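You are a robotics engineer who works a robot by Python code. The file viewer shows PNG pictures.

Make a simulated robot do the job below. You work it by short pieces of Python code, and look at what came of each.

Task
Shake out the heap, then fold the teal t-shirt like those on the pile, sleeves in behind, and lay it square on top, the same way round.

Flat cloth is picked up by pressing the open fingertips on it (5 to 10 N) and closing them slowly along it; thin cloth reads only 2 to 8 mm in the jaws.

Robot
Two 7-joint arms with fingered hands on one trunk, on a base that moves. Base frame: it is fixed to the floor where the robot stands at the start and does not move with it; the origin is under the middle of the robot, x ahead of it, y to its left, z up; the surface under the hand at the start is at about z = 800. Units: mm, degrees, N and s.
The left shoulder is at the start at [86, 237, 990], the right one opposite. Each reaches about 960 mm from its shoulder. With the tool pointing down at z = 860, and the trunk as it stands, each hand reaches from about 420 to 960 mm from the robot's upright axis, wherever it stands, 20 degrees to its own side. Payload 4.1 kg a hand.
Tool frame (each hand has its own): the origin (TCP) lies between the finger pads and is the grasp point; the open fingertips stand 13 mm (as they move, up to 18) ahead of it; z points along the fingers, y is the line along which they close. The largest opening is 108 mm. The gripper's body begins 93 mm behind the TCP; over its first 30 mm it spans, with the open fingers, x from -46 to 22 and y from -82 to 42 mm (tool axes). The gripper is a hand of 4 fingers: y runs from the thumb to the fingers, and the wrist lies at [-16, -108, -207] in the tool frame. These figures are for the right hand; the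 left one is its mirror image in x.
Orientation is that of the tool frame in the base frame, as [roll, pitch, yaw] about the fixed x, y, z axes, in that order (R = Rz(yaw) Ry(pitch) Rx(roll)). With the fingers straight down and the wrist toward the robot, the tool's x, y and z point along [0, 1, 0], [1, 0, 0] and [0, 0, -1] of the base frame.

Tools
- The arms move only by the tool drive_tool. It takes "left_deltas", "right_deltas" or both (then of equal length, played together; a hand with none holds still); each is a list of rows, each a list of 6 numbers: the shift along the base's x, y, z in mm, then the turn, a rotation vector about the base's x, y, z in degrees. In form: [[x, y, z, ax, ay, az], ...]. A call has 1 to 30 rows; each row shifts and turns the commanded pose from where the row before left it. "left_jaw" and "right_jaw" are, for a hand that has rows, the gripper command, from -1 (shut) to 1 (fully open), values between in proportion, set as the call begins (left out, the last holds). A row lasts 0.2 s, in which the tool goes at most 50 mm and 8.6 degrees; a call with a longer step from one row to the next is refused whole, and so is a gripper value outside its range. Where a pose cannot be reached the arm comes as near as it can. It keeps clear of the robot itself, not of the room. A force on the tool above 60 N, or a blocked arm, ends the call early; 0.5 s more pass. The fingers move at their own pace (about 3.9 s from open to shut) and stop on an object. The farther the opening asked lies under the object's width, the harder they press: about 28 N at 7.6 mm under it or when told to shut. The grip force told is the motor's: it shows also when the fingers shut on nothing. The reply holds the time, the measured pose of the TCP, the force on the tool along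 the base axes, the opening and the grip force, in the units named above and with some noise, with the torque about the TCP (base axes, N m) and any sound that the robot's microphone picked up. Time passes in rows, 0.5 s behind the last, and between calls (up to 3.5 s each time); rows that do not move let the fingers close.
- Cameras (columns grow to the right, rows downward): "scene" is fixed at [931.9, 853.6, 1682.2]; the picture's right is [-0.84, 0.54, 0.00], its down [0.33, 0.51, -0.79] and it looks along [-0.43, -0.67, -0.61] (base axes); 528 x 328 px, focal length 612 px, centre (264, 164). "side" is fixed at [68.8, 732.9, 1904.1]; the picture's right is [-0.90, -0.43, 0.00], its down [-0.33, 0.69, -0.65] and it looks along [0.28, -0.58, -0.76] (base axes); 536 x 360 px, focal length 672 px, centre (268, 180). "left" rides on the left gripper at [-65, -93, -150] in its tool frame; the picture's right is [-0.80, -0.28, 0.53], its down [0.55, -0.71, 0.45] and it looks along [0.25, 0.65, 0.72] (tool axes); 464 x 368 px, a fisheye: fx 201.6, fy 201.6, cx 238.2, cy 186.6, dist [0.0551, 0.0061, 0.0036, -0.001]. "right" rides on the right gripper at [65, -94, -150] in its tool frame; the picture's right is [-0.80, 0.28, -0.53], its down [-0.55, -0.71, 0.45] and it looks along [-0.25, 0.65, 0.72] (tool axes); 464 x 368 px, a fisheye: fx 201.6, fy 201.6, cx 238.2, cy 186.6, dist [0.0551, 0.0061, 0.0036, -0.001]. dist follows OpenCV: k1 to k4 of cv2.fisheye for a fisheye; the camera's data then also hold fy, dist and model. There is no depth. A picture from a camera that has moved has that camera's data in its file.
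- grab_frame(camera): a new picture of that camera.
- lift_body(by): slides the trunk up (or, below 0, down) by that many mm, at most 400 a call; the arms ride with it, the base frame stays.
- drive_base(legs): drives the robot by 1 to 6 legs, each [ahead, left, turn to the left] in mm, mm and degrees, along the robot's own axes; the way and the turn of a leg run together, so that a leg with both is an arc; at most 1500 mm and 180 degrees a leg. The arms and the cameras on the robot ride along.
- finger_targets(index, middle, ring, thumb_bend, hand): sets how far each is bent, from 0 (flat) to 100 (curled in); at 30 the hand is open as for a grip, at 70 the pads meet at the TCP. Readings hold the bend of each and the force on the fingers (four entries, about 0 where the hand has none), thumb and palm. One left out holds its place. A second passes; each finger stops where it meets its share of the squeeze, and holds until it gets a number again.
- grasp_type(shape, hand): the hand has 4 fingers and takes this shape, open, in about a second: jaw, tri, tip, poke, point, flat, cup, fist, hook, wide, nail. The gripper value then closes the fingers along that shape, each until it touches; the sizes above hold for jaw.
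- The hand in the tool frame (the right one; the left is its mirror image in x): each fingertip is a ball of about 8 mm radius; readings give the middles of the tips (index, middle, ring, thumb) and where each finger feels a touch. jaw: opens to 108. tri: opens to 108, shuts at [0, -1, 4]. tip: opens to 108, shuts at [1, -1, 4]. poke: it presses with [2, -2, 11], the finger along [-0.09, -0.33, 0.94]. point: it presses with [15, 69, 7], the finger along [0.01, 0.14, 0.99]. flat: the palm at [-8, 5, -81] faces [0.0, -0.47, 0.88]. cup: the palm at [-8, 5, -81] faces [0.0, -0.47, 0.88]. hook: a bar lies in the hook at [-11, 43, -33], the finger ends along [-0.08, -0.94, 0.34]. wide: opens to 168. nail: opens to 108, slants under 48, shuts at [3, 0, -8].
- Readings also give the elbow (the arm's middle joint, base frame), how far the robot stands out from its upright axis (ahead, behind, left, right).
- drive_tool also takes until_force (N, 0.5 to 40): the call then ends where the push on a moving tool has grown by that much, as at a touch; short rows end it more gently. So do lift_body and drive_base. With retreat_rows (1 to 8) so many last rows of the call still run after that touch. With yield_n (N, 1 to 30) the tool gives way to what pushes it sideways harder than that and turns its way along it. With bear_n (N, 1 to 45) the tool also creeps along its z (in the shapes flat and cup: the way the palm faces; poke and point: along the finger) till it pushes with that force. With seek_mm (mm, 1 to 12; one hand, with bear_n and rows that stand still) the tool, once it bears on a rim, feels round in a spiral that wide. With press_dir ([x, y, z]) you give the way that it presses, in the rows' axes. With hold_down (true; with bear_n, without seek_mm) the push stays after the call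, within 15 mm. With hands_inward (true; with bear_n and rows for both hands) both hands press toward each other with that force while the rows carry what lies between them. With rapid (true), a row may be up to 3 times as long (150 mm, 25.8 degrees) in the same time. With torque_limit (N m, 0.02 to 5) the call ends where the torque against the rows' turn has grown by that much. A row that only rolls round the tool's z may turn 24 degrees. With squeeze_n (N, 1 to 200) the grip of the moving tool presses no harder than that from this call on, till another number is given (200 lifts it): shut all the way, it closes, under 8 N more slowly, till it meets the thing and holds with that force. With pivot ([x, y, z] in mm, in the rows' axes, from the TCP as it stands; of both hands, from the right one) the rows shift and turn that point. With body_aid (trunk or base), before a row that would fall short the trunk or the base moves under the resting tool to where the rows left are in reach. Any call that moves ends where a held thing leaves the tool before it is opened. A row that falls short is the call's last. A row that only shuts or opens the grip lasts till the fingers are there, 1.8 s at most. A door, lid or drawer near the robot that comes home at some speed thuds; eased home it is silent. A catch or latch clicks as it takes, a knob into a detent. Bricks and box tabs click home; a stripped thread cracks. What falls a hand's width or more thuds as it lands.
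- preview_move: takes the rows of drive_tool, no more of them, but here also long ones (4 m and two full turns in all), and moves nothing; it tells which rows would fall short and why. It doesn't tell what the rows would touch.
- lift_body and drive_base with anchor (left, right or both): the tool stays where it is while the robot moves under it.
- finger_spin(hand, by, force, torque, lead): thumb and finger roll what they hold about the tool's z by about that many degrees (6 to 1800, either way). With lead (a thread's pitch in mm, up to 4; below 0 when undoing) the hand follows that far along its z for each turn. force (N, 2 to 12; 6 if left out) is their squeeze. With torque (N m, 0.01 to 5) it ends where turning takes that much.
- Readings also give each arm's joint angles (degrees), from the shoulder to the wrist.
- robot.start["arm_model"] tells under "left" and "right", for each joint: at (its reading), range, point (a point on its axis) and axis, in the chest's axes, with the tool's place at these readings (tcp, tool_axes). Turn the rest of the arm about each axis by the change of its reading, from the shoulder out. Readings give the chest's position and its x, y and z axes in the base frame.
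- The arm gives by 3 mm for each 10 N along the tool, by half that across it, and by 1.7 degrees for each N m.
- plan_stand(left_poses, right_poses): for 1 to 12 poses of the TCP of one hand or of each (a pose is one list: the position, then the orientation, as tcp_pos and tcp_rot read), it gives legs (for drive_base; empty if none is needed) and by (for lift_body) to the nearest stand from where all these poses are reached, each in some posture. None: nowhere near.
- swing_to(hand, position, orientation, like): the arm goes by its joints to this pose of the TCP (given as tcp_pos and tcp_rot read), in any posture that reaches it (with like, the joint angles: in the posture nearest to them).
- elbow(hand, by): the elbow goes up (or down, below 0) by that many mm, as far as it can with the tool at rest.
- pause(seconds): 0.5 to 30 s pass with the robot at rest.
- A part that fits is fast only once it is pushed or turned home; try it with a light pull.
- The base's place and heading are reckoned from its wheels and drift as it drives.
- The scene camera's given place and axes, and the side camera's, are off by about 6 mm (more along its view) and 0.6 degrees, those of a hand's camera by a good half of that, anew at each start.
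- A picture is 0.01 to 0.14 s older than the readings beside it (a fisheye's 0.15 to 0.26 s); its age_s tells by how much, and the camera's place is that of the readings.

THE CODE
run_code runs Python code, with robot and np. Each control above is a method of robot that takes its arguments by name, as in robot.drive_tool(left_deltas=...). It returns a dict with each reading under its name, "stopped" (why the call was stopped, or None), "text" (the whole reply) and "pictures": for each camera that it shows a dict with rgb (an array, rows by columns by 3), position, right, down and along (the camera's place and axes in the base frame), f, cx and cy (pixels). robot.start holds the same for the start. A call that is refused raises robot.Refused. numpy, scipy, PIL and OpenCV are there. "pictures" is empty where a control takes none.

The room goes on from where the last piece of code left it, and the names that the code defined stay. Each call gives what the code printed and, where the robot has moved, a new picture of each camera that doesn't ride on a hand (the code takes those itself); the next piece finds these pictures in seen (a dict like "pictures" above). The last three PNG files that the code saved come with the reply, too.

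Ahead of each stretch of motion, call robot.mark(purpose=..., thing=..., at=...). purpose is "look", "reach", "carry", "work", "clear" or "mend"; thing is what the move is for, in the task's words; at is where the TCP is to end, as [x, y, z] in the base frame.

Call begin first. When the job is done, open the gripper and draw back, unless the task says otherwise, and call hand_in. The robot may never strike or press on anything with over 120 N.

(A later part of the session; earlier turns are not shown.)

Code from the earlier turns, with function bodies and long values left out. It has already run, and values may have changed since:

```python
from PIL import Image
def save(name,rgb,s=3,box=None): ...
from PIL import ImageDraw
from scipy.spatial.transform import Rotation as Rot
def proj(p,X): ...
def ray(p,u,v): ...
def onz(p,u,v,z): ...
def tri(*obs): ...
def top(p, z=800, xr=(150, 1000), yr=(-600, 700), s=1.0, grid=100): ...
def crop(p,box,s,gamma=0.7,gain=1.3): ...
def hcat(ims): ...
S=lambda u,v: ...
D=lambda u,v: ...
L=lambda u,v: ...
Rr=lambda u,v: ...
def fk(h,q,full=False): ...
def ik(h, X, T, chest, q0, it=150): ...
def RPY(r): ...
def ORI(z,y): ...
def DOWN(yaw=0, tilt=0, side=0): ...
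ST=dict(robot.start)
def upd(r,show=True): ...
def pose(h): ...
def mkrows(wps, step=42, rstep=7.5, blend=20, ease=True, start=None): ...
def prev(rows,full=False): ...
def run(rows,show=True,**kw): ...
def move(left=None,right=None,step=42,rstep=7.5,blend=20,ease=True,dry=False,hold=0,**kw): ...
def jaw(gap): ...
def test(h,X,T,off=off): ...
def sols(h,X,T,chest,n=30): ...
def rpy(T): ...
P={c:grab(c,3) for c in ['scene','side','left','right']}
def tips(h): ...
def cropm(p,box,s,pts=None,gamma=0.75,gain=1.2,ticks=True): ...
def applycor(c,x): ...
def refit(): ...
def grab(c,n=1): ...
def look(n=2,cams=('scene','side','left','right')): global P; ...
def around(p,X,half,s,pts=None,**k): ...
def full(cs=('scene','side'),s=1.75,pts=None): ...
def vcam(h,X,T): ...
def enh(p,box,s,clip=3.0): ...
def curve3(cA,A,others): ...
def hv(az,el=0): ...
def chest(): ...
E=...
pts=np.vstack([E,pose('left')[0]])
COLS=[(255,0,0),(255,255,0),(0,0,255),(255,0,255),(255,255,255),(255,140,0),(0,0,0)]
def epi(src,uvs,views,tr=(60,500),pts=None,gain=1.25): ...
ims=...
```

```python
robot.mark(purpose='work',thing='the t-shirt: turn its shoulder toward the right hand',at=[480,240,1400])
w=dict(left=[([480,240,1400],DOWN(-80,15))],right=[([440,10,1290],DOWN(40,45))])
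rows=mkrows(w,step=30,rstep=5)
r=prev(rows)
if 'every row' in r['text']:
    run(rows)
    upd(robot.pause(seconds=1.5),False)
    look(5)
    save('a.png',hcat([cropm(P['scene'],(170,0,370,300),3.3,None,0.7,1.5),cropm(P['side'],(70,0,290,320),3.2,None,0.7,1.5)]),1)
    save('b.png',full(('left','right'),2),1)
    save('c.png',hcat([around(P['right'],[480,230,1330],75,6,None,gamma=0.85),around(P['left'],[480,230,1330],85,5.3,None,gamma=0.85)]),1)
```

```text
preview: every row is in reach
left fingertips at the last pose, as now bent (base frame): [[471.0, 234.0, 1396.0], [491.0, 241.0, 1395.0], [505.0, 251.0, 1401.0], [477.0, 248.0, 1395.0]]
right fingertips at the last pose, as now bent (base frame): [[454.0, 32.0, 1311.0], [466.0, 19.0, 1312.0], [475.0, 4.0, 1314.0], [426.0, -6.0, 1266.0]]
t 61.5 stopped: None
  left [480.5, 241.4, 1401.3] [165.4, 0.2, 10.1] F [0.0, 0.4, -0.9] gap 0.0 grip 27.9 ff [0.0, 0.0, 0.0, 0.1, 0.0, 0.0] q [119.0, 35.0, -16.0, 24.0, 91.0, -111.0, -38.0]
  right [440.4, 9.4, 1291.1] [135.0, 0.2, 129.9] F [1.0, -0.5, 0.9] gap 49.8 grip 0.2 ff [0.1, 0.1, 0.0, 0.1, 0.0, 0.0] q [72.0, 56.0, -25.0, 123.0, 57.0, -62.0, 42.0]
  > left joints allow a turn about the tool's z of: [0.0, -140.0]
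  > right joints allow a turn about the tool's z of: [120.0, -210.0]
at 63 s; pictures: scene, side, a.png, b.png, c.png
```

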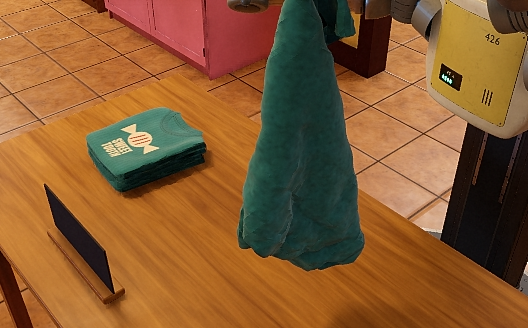

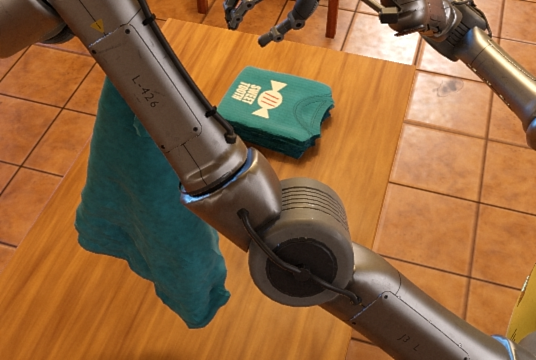

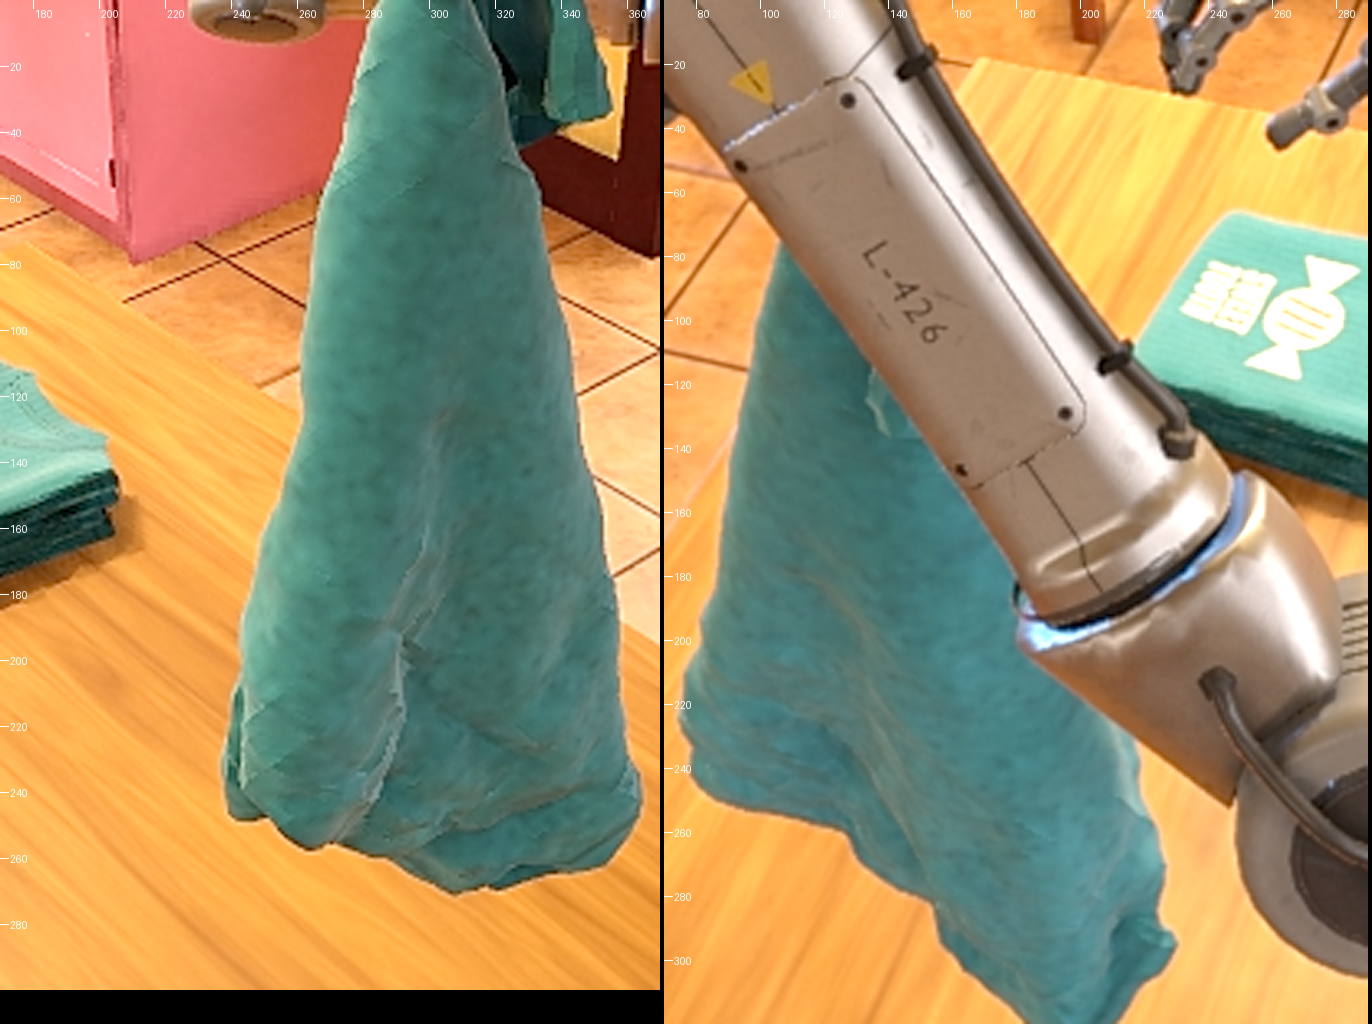

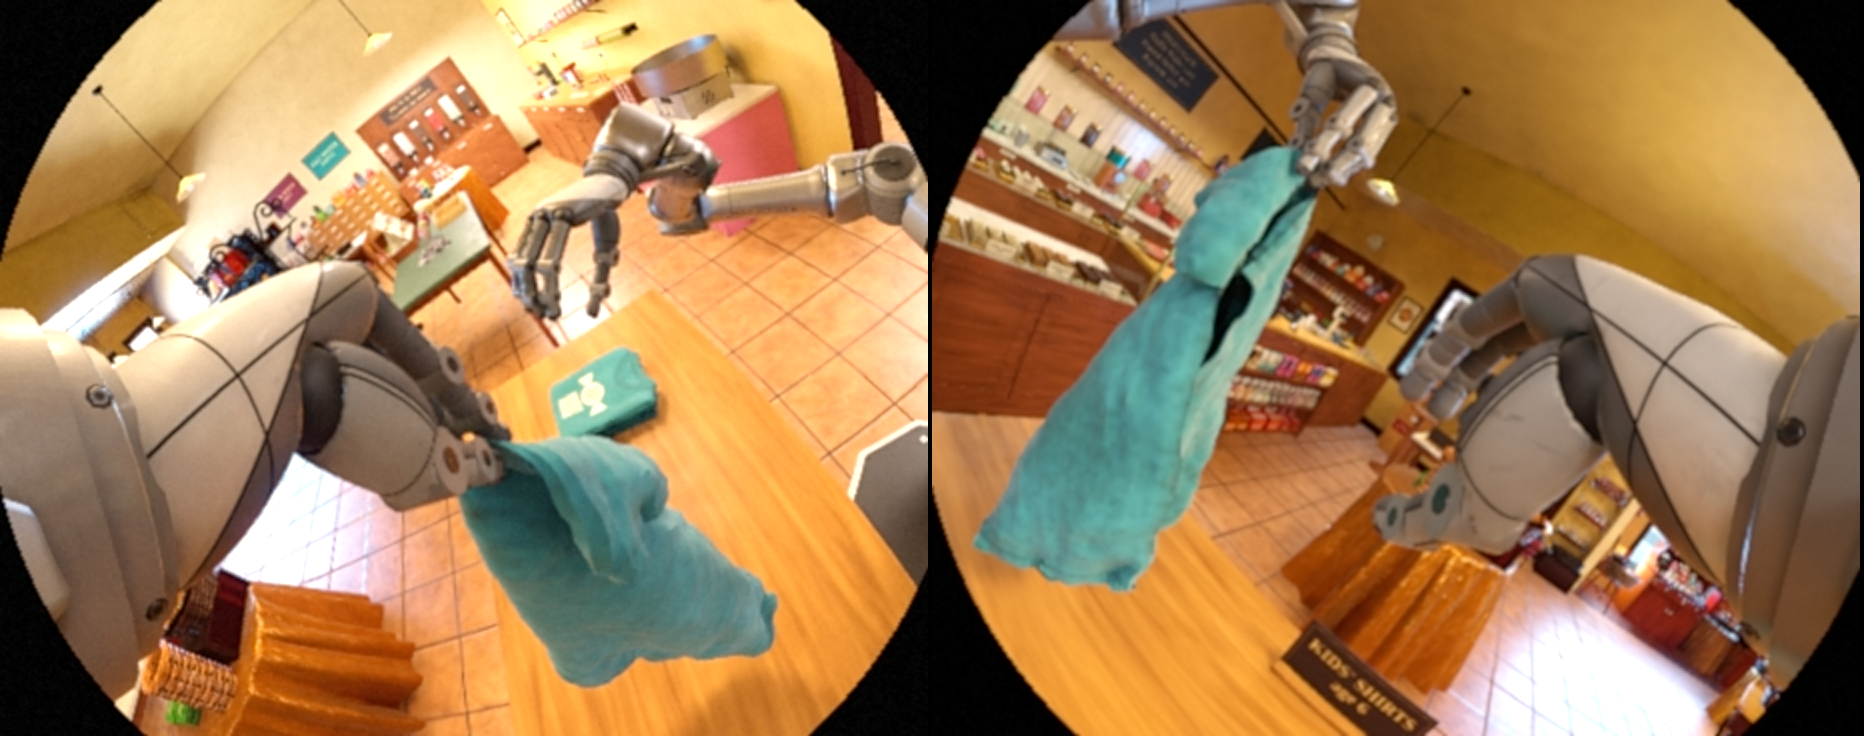

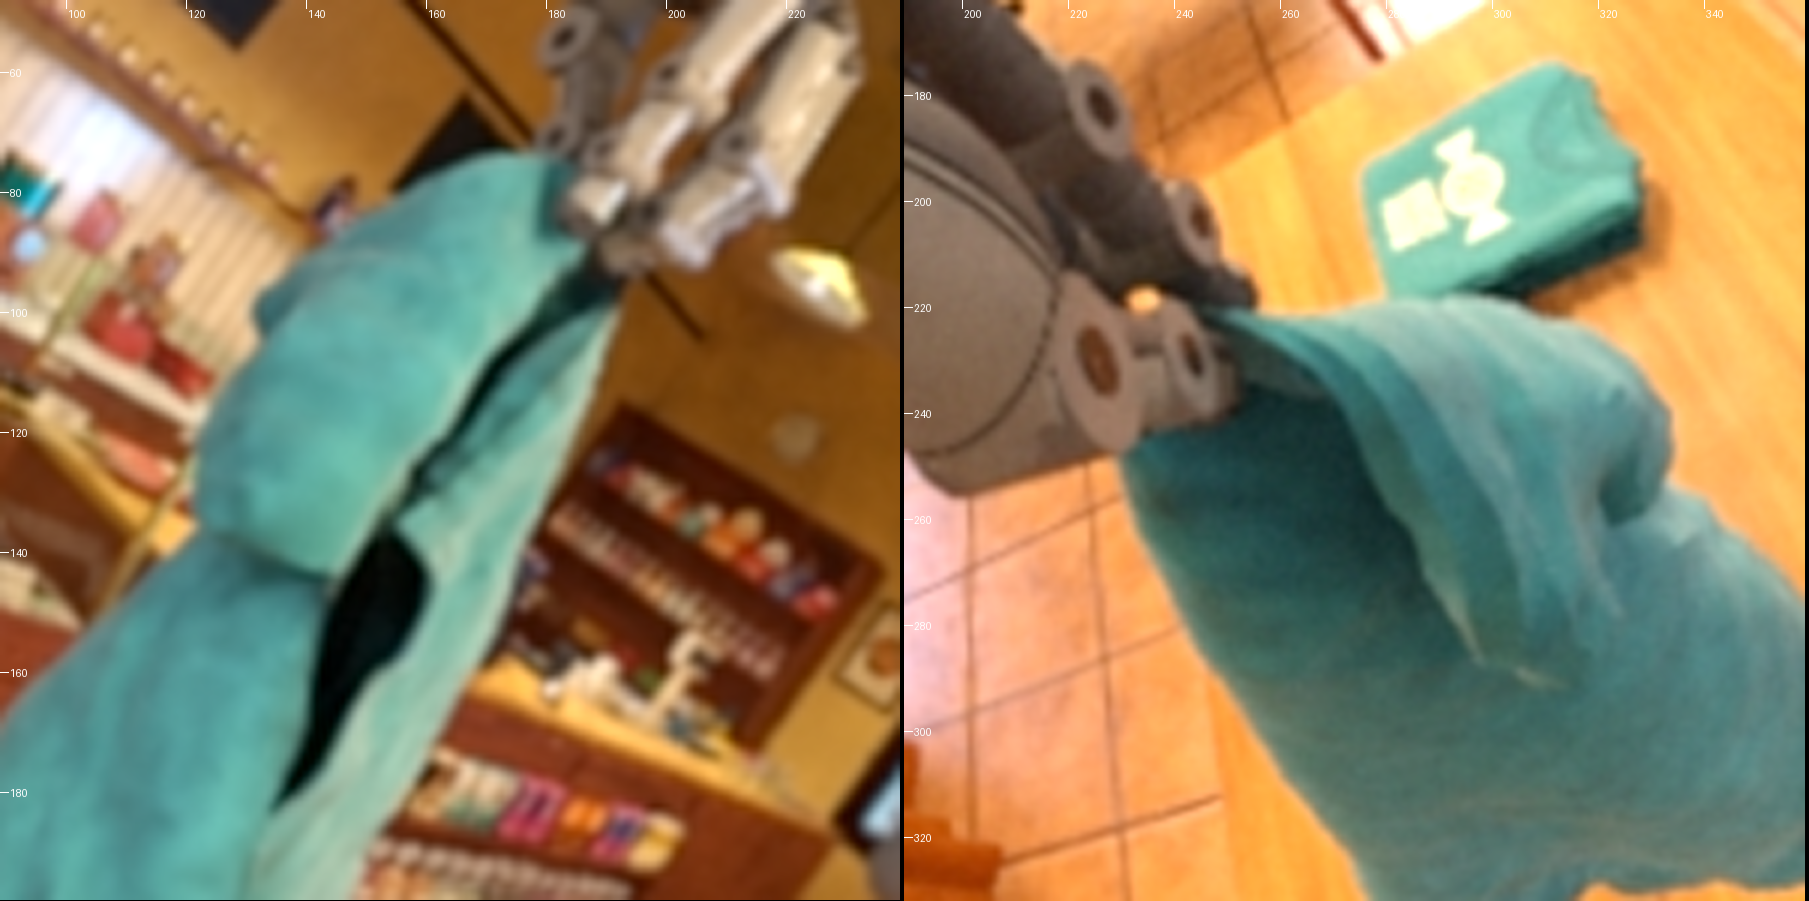

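```python
look(6)
ims=epi('left',[(297,286),(312,293),(322,279),(322,261),(284,260),(272,236),(334,245)],[('left',(220,200,360,320),5.5),('right',(100,55,215,190),6),('side',(110,90,170,160),7),('scene',(290,0,375,70),9)],pts=tips('left'),gain=1.5)
save('a.png',hcat(ims[:2]),1);save('b.png',hcat(ims[2:]),1)
save('c.png',hcat([enh(P['left'],(220,200,360,320),5.5),enh(P['scene'],(290,0,375,70),9)]),1)
```

```text
at 63 s; pictures: a.png, b.png, c.png
```

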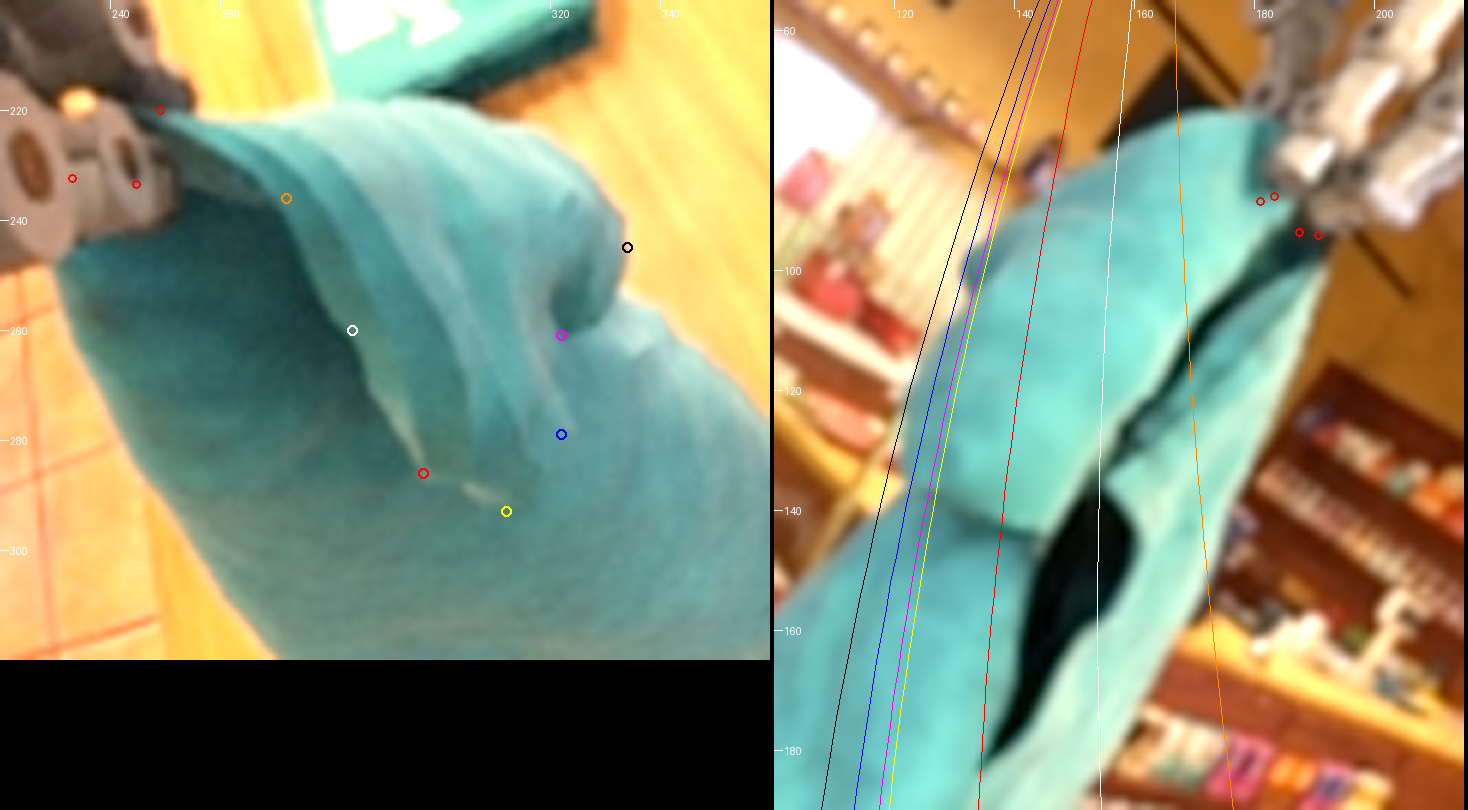

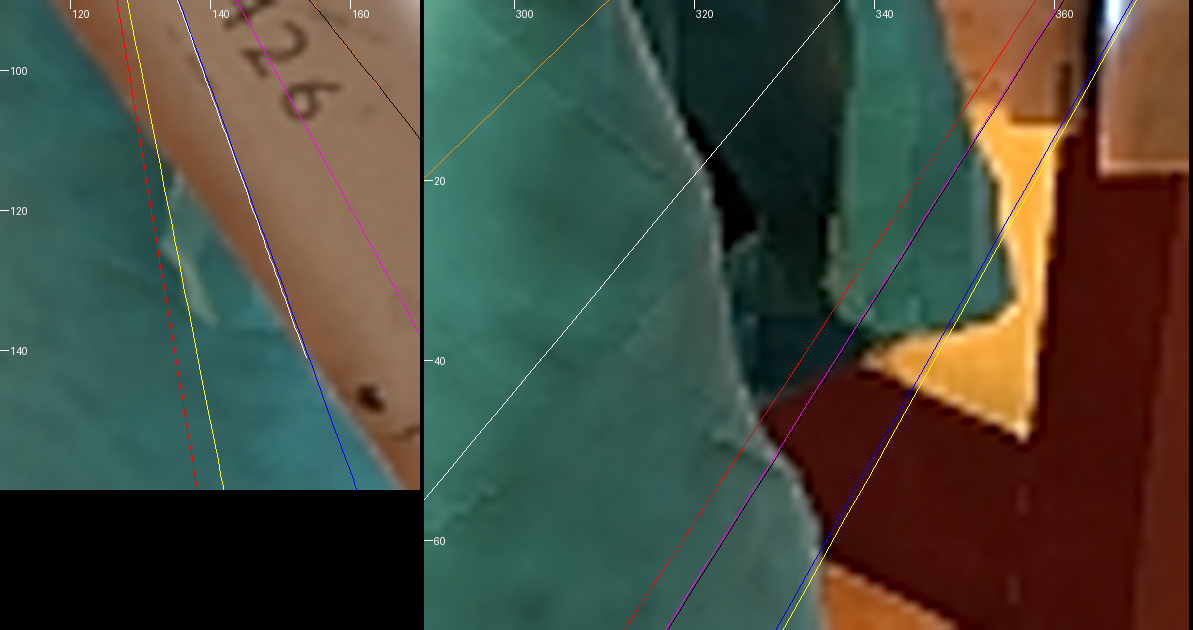

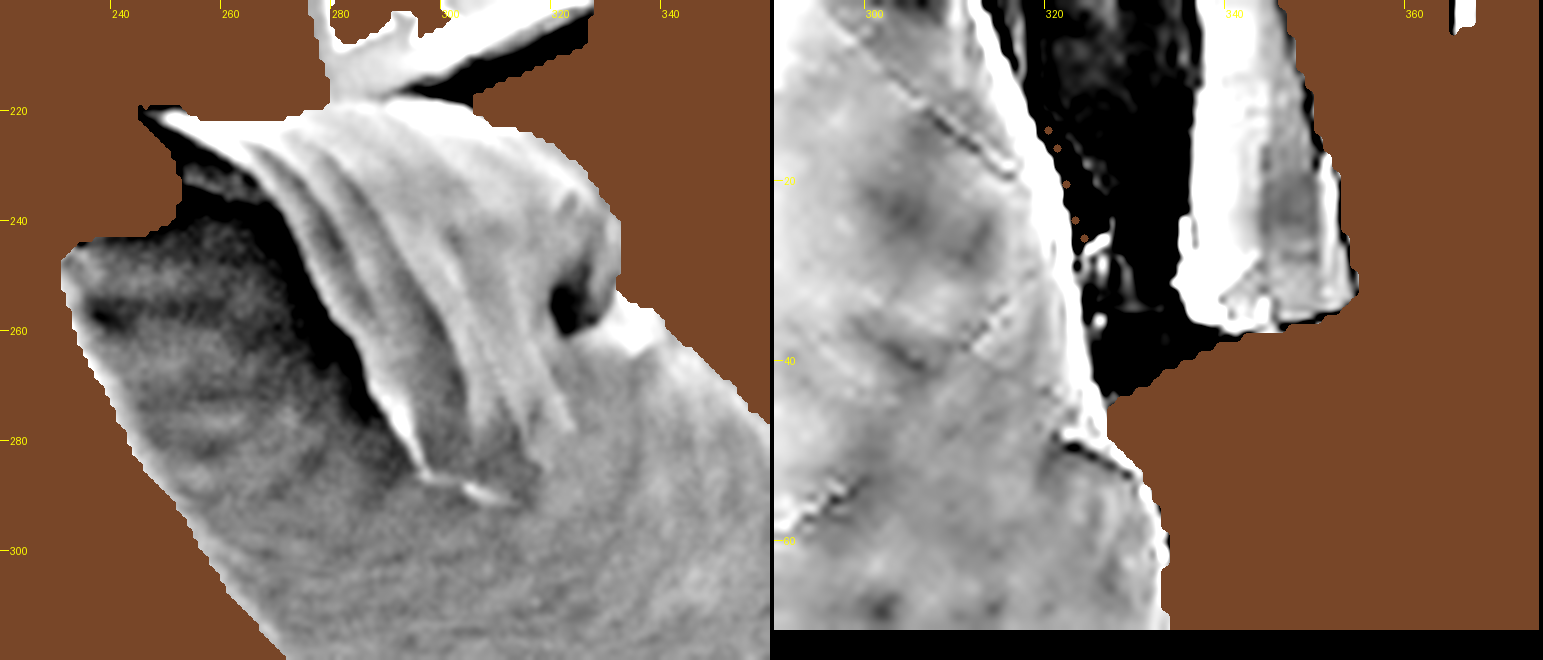

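```python
B1,e=tri((P['left'],297,286),(P['scene'],335,34),(P['side'],133,126));print(B1,e)
B2,e=tri((P['left'],313,292),(P['scene'],346,36),(P['side'],140,136));print(B2,e)
B2b,e=tri((P['left'],323,278),(P['scene'],356,33));print(B2b,e)
B3,e=tri((P['left'],284,260),(P['scene'],337,0));print(B3,e)
B4,e=tri((P['left'],322,261),(P['scene'],330,43));print(B4,e)
print('neck',tri((P['right'],155,135),(P['scene'],290,40)))
X,T=pose('left')
for b in(B1,B2,B2b,B3,B4): print((T.T@(b-X)).round(),(b-X).round())
```

```text
[ 460.2  283.3 1329.5] [array([ 0.5, -0.1]), array([0.5, 0.9]), array([-0.3, -1.3])]
[ 446.6  291.3 1325.5] [array([-0.2, -1.5]), array([1.4, 1.4]), array([-0.8, -1.2])]
[ 431.4  285.5 1327.2] [array([2.7, 2. ]), array([-2.2, -1.2])]
[ 453.6  273.  1371.9] [array([0.3, 0.3]), array([-0.3, -0.2])]
[ 437.4  248.1 1296.1] [array([-1.5, -1.1]), array([1.4, 0.9])]
neck (array([ 485.2,  228.6, 1306.2]), [array([3.5, 2.1]), array([5.1, 0.4])])
[-12. -61.  58.] [-20.  42. -72.]
[-24. -72.  60.] [-34.  50. -76.]
[-40. -69.  59.] [-49.  44. -74.]
[-21. -42.  19.] [-27.  32. -29.]
[-41. -40.  98.] [ -43.    7. -105.]
at 63 s; pictures: none, as the robot has not moved
```

```python
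ims=epi('right',[(100,293),(22,272),(60,284),(112,265),(128,245)],[('right',(10,160,160,310),6),('left',(260,250,400,355),6),('side',(130,200,250,335),6),('scene',(225,170,375,280),6)],tr=(150,700),gain=1.35)
save('a.png',hcat(ims[:2]),1);save('b.png',hcat(ims[2:]),1)
save('c.png',enh(P['right'],(10,130,170,310),6),1)
```

```text
at 63 s; pictures: a.png, b.png, c.png
```

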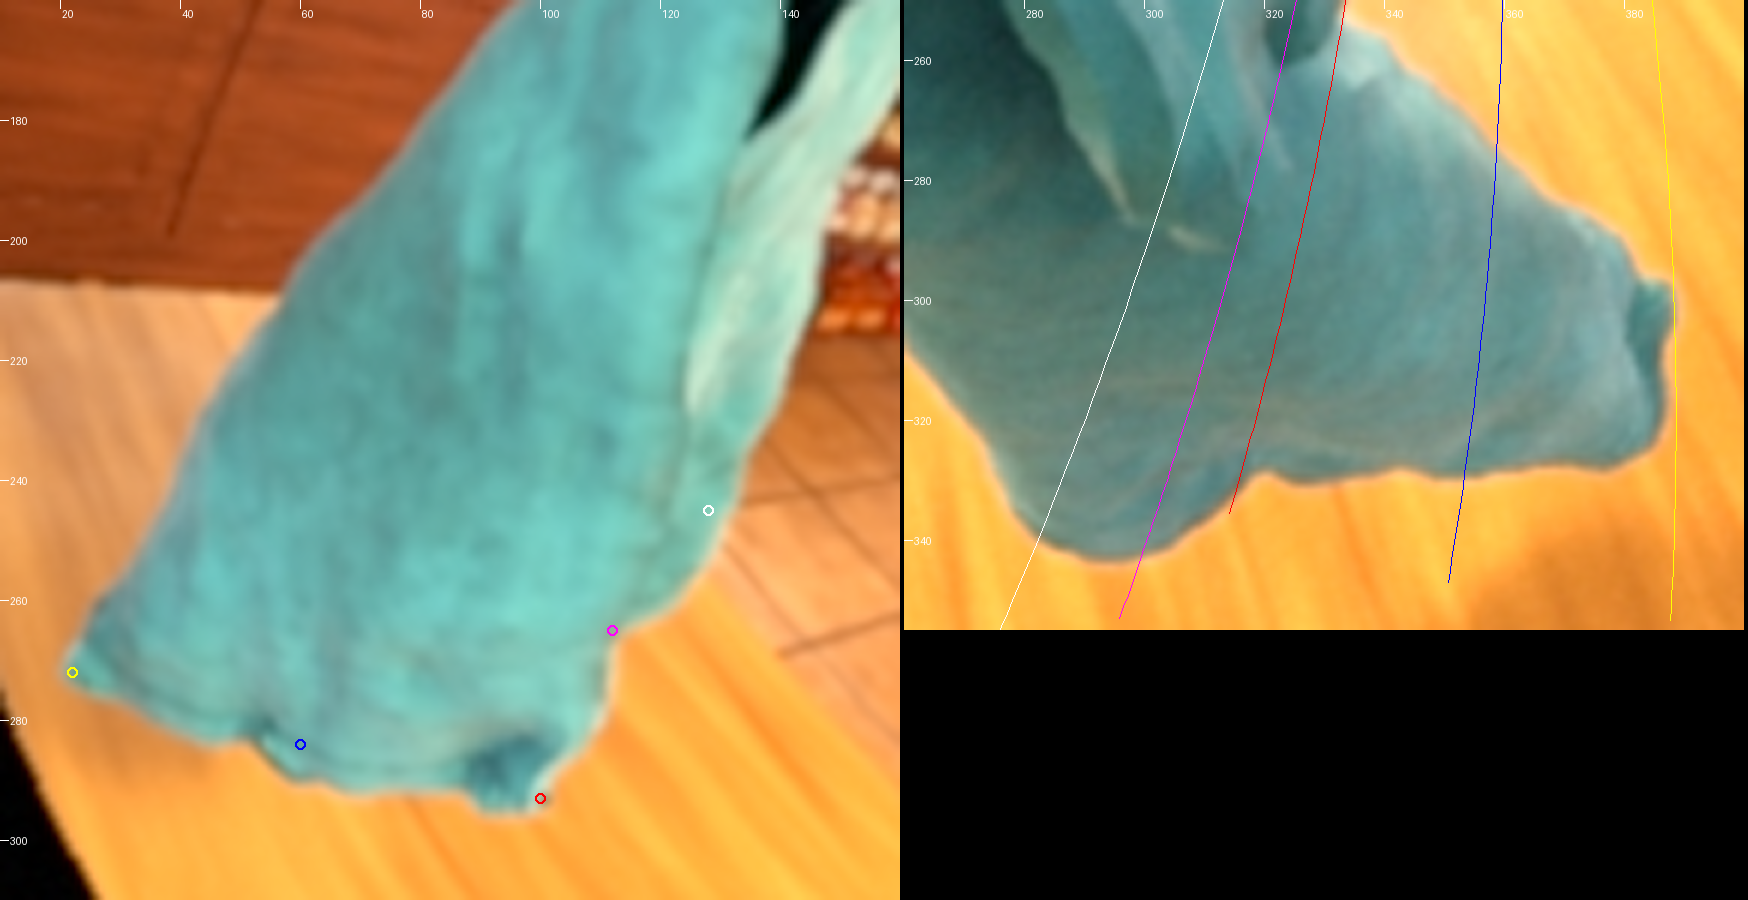

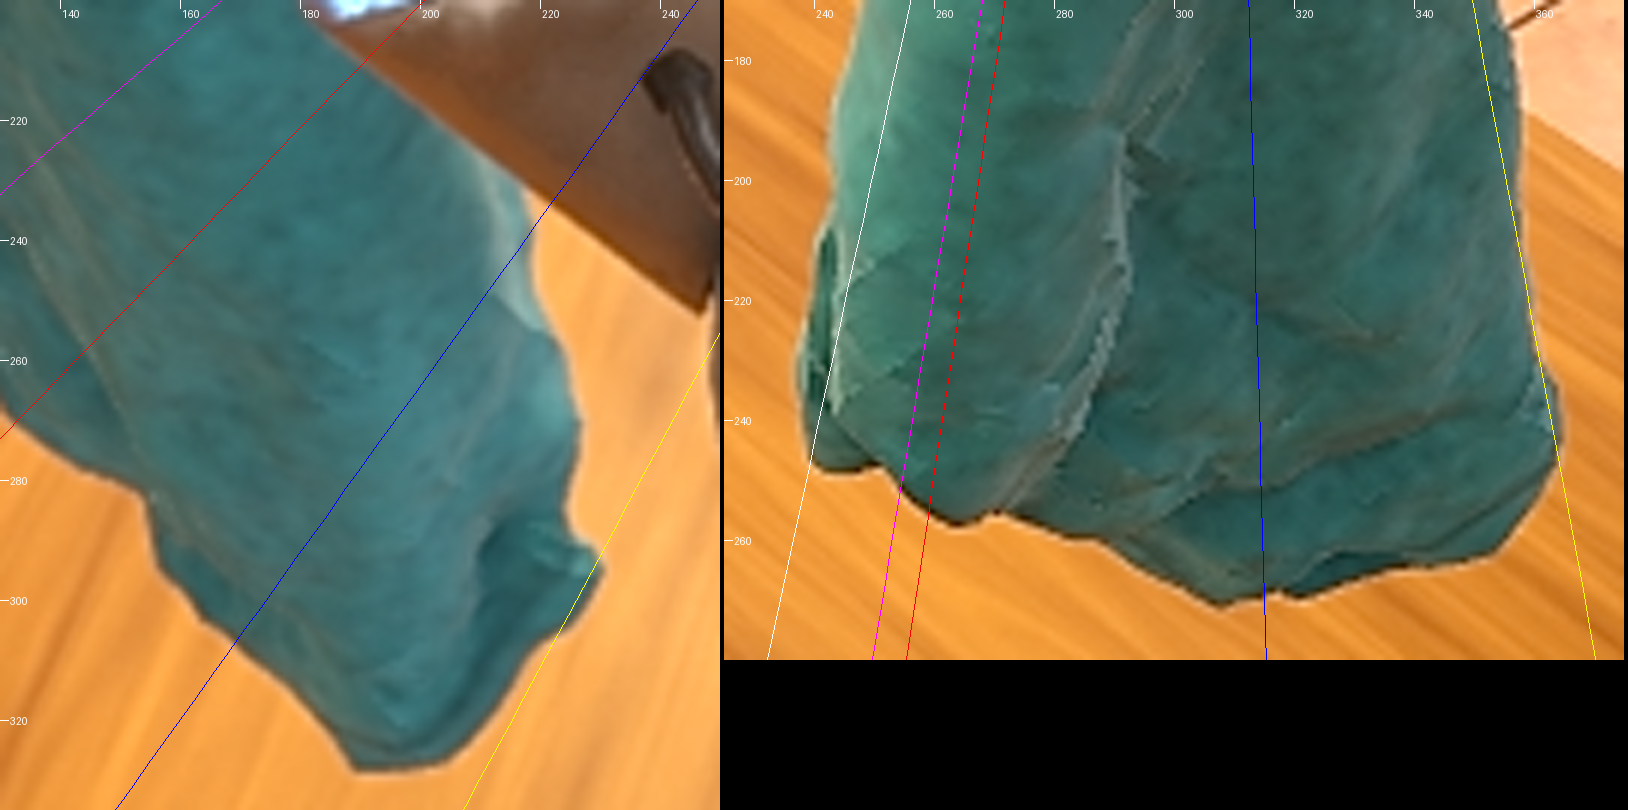

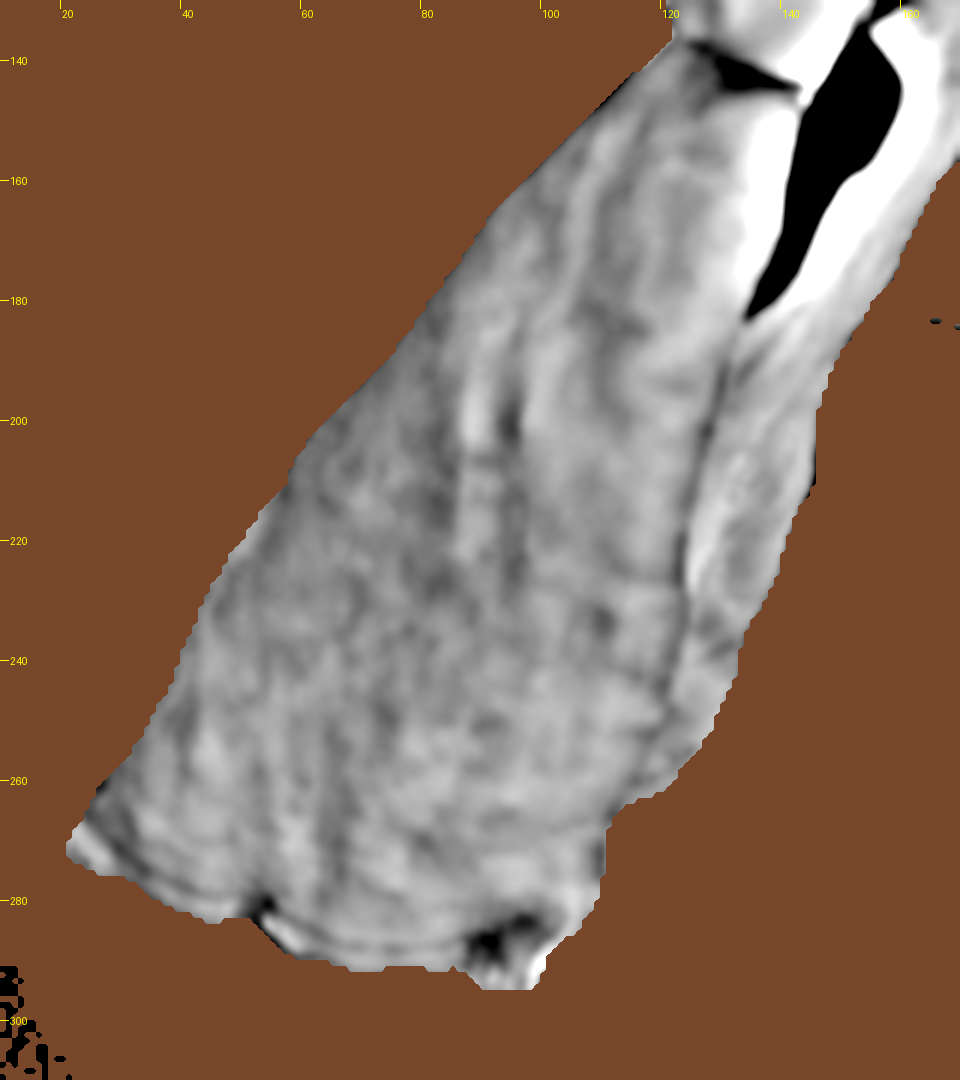

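```python
PR1=dict(P['right']); PL1=dict(P['left'])
o=PR1['position']; print(o)
for uv in[(100,293),(60,286),(22,272)]:
    d=ray(PR1,*uv)
    for t in(400,450,500,550,600): X=o+t*d; print(uv,t,X.round(),round(np.linalg.norm(X-[480,240,1395])))
print(tri((P['right'],22,272),(P['left'],388,299),(P['side'],230,295)))
for az in(50,60,70,80):
    T=ORI(hv(az,-10),hv(az+90,0)); X=np.array([470,150,965.])
    move(right=[(X-T[:,2]*110,T),(X,T)],dry=True)
    print(ik('right',X,T,chest(),ST['right_joint angles']))
```

```text
[ 265.7  -50.8 1330.9]
(100, 293) 400 [ 460.  137. 1036.] 374
(100, 293) 450 [484. 161. 999.] 404
(100, 293) 500 [508. 184. 962.] 437
(100, 293) 550 [533. 208. 926.] 473
(100, 293) 600 [557. 231. 889.] 512
(60, 286) 400 [ 400.  169. 1025.] 385
(60, 286) 450 [417. 197. 987.] 415
(60, 286) 500 [434. 224. 949.] 449
(60, 286) 550 [451. 251. 910.] 486
(60, 286) 600 [468. 279. 872.] 524
(22, 272) 400 [ 343.  198. 1028.] 394
(22, 272) 450 [353. 229. 990.] 425
(22, 272) 500 [363. 261. 952.] 459
(22, 272) 550 [372. 292. 914.] 496
(22, 272) 600 [382. 323. 876.] 535
(array([360.7, 255.2, 958.9]), [array([-0. , -0.1]), array([ 0.3, -1.3]), array([-1.7,  1. ])])
18 rows
preview: every row is in reach
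right fingertips at the last pose, as now bent (base frame): [[446.0, 173.0, 956.0], [447.0, 176.0, 974.0], [447.0, 175.0, 991.0], [497.0, 132.0, 967.0]]
(array([ 79.80858972,  50.93575668, -96.63333347,  99.47968836,
        33.43397922,  28.04495229, -37.15872951]), np.float64(0.01063105626913685), np.float64(0.0005268252768933537))
18 rows
preview: every row is in reach
right fingertips at the last pose, as now bent (base frame): [[443.0, 168.0, 956.0], [444.0, 171.0, 974.0], [444.0, 171.0, 991.0], [500.0, 137.0, 967.0]]
(array([  82.93691806,   47.55551665, -101.80150802,   88.13032705,
         24.70114138,   44.99697366,  -28.66721249]), np.float64(0.005656875370272633), np.float64(0.0007304992925216096))
19 rows
preview: every row is in reach
right fingertips at the last pose, as now bent (base frame): [[440.0, 164.0, 956.0], [440.0, 167.0, 974.0], [440.0, 166.0, 992.0], [502.0, 143.0, 968.0]]
(array([  82.98060253,   42.69317369, -102.22363458,   75.22252596,
         17.23830995,   61.16852754,  -22.75018364]), np.float64(0.006384342567195455), np.float64(0.0007175905102738178))
20 rows
preview: every row is in reach
right fingertips at the last pose, as now bent (base frame): [[439.0, 158.0, 956.0], [439.0, 162.0, 974.0], [438.0, 161.0, 991.0], [503.0, 148.0, 967.0]]
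(array([  82.33086492,   36.16485469, -101.35981965,   60.34339922,
         11.77939602,   77.89309286,  -19.32413601]), np.float64(0.01407660314985091), np.float64(0.001352475262754433))
at 63 s; pictures: scene, side
```

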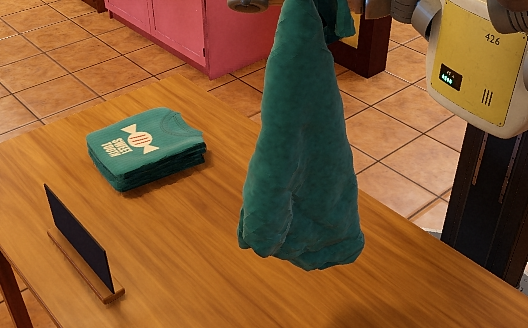

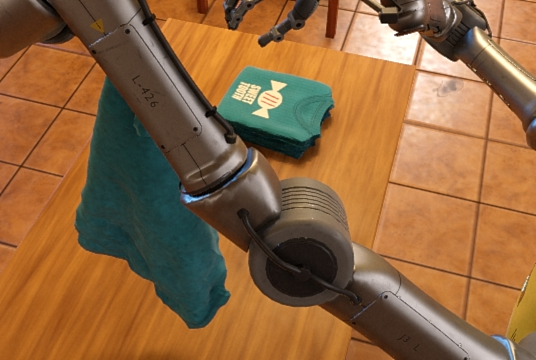

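```python
def HS(az,el=0,roll=0,h='right'):
    # handshake: index up; roll>0 = supinate (thumb goes up)
    z=hv(az,el); y=hv(az-90) if h=='right' else hv(az+90)
    T=ORI(z,y); return Rot.from_rotvec(z*np.radians(roll if h=='right' else -roll)).as_matrix()@T
print(HS(90,0,90).round(2).T)
for az in(110,125):
    T=HS(az,-20); X=np.array([485,175,1000.])
    move(right=[(X-T[:,2]*110+[0,0,-40],T),(X,T),([450,150,1400],HS(60,-10,60)),([560,-20,1330],HS(50,-10,70)),([220,-20,870],HS(60,-15,70))],dry=True)
    q=ST['right_joint angles']
    for X_,T_ in[(X,T),([450,150,1400],HS(60,-10,60)),([560,-20,1330],HS(50,-10,70)),([220,-20,870],HS(60,-15,70))]:
        q,e,a=ik('right',X_,T_,chest(),q); print(q.round(),round(e),(fk('right',q,True)[2][3]+chest()[0]).round())
```

```text
[[ 1. -0.  0.]
 [ 0. -0. -1.]
 [ 0.  1.  0.]]
45 rows
preview: right hand would fall short: row 11, 12, 13, 14, 15 (row 11: joint 6, 7 at its end (1 is at the shoulder); short by 36.0 mm and 1.0 degrees; the last pose is in reach with the trunk moved by 50.0 mm; with body_aid the robot looks for a place from which the rows are in reach)
right fingertips at the last pose, as now bent (base frame): [[234.0, -32.0, 842.0], [219.0, -25.0, 835.0], [202.0, -21.0, 831.0], [213.0, -3.0, 898.0]]
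[ 51.  27. -31.  98.  78. -49.  59.] 0 [ 204. -251.  921.]
[  97.   20.  -14.   91.   57. -113.  170.] 11 [ 269. -122. 1209.]
[  86.   31.  -10.   86.   58. -110.  169.] 0 [ 268. -219. 1156.]
[ 10.  49. -36. 142.  36. -65. 170.] 97 [ -38. -417.  849.]
47 rows
preview: right hand would fall short: row 12, 13, 14, 15 (row 12: joint 3, 7 at its end (1 is at the shoulder); short by 13.0 mm and 1.0 degrees; the last pose is in reach with the trunk moved by 50.0 mm; with body_aid the robot looks for a place from which the rows are in reach)
right fingertips at the last pose, as now bent (base frame): [[234.0, -32.0, 843.0], [218.0, -25.0, 836.0], [202.0, -22.0, 831.0], [212.0, -4.0, 898.0]]
[ 59.  26. -30.  82. 103. -59.  34.] 0 [ 232. -233.  964.]
[  97.   20.  -14.   91.   57. -113.  170.] 11 [ 269. -122. 1209.]
[  86.   31.  -10.   86.   58. -110.  169.] 0 [ 268. -219. 1156.]
[ 10.  49. -36. 142.  36. -65. 170.] 97 [ -38. -417.  849.]
at 63 s; pictures: scene, side
```

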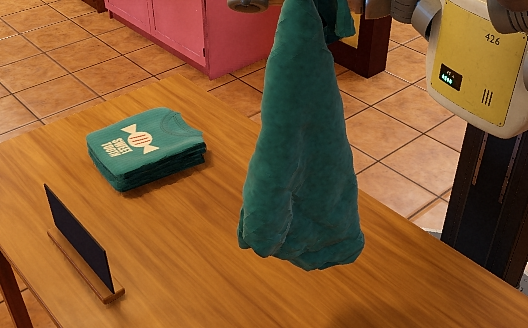

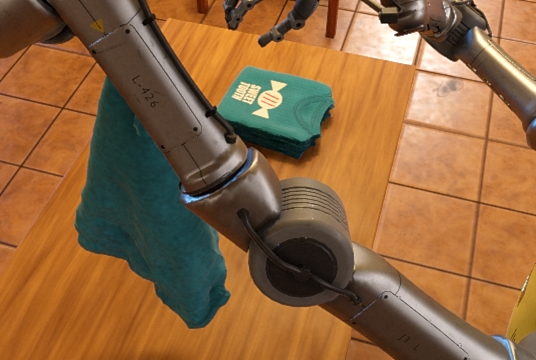

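```python
TGr=HS(120,-18); X=np.array([490,175,995.]); XP=X-TGr[:,2]*115+[0,0,-45]
robot.mark(purpose='reach',thing='hem corner of the t-shirt',at=X.tolist())
rows=mkrows(dict(right=[(XP,TGr)]))
r=prev(rows)
if 'every row' in r['text']:
    run(rows); print(ST['right_elbow'])
    look(5)
    save('a.png',hcat([cropm(P['scene'],(130,60,390,300),3.3,None,0.7,1.5),cropm(P['side'],(70,80,310,340),3.2,None,0.7,1.5)]),1)
    ims=[]
    im=Image.fromarray(cropm(P['right'],(0,0,464,368),3,None,0.85,1.2)); d=ImageDraw.Draw(im)
    for k,uv in enumerate([(100,293),(22,272),(60,284),(112,265)]):
        Xs=PR1['position']+np.linspace(400,620,30)[:,None]*ray(PR1,*uv); d.line([tuple(a) for a in proj(P['right'],Xs)*3],fill=COLS[k])
    im.save('b.png')
```

```text
preview: every row is in reach
right fingertips at the last pose, as now bent (base frame): [[569.0, 102.0, 992.0], [573.0, 98.0, 975.0], [577.0, 90.0, 960.0], [515.0, 66.0, 982.0]]
t 66.0 stopped: None
  left [480.8, 241.8, 1401.8] [165.4, 0.2, 10.1] F [-0.2, -0.7, -2.0] gap 0.0 grip 28.3 ff [0.1, 0.1, 0.0, 0.0, 0.0, 0.0] q [119.0, 35.0, -16.0, 24.0, 91.0, -111.0, -39.0]
  right [544.3, 81.4, 985.5] [179.7, -72.1, 120.5] F [0.5, -0.4, -0.1] gap 49.8 grip 0.1 ff [0.0, 0.1, 0.1, 0.0, 0.0, 0.1] q [58.0, 30.0, -22.0, 70.0, 108.0, -65.0, 25.0]
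  > right joints allow a turn about the tool's z of: [90.0, -40.0]
[227.0, -253.0, 969.0]
at 66 s; pictures: scene, side, a.png, b.png
```

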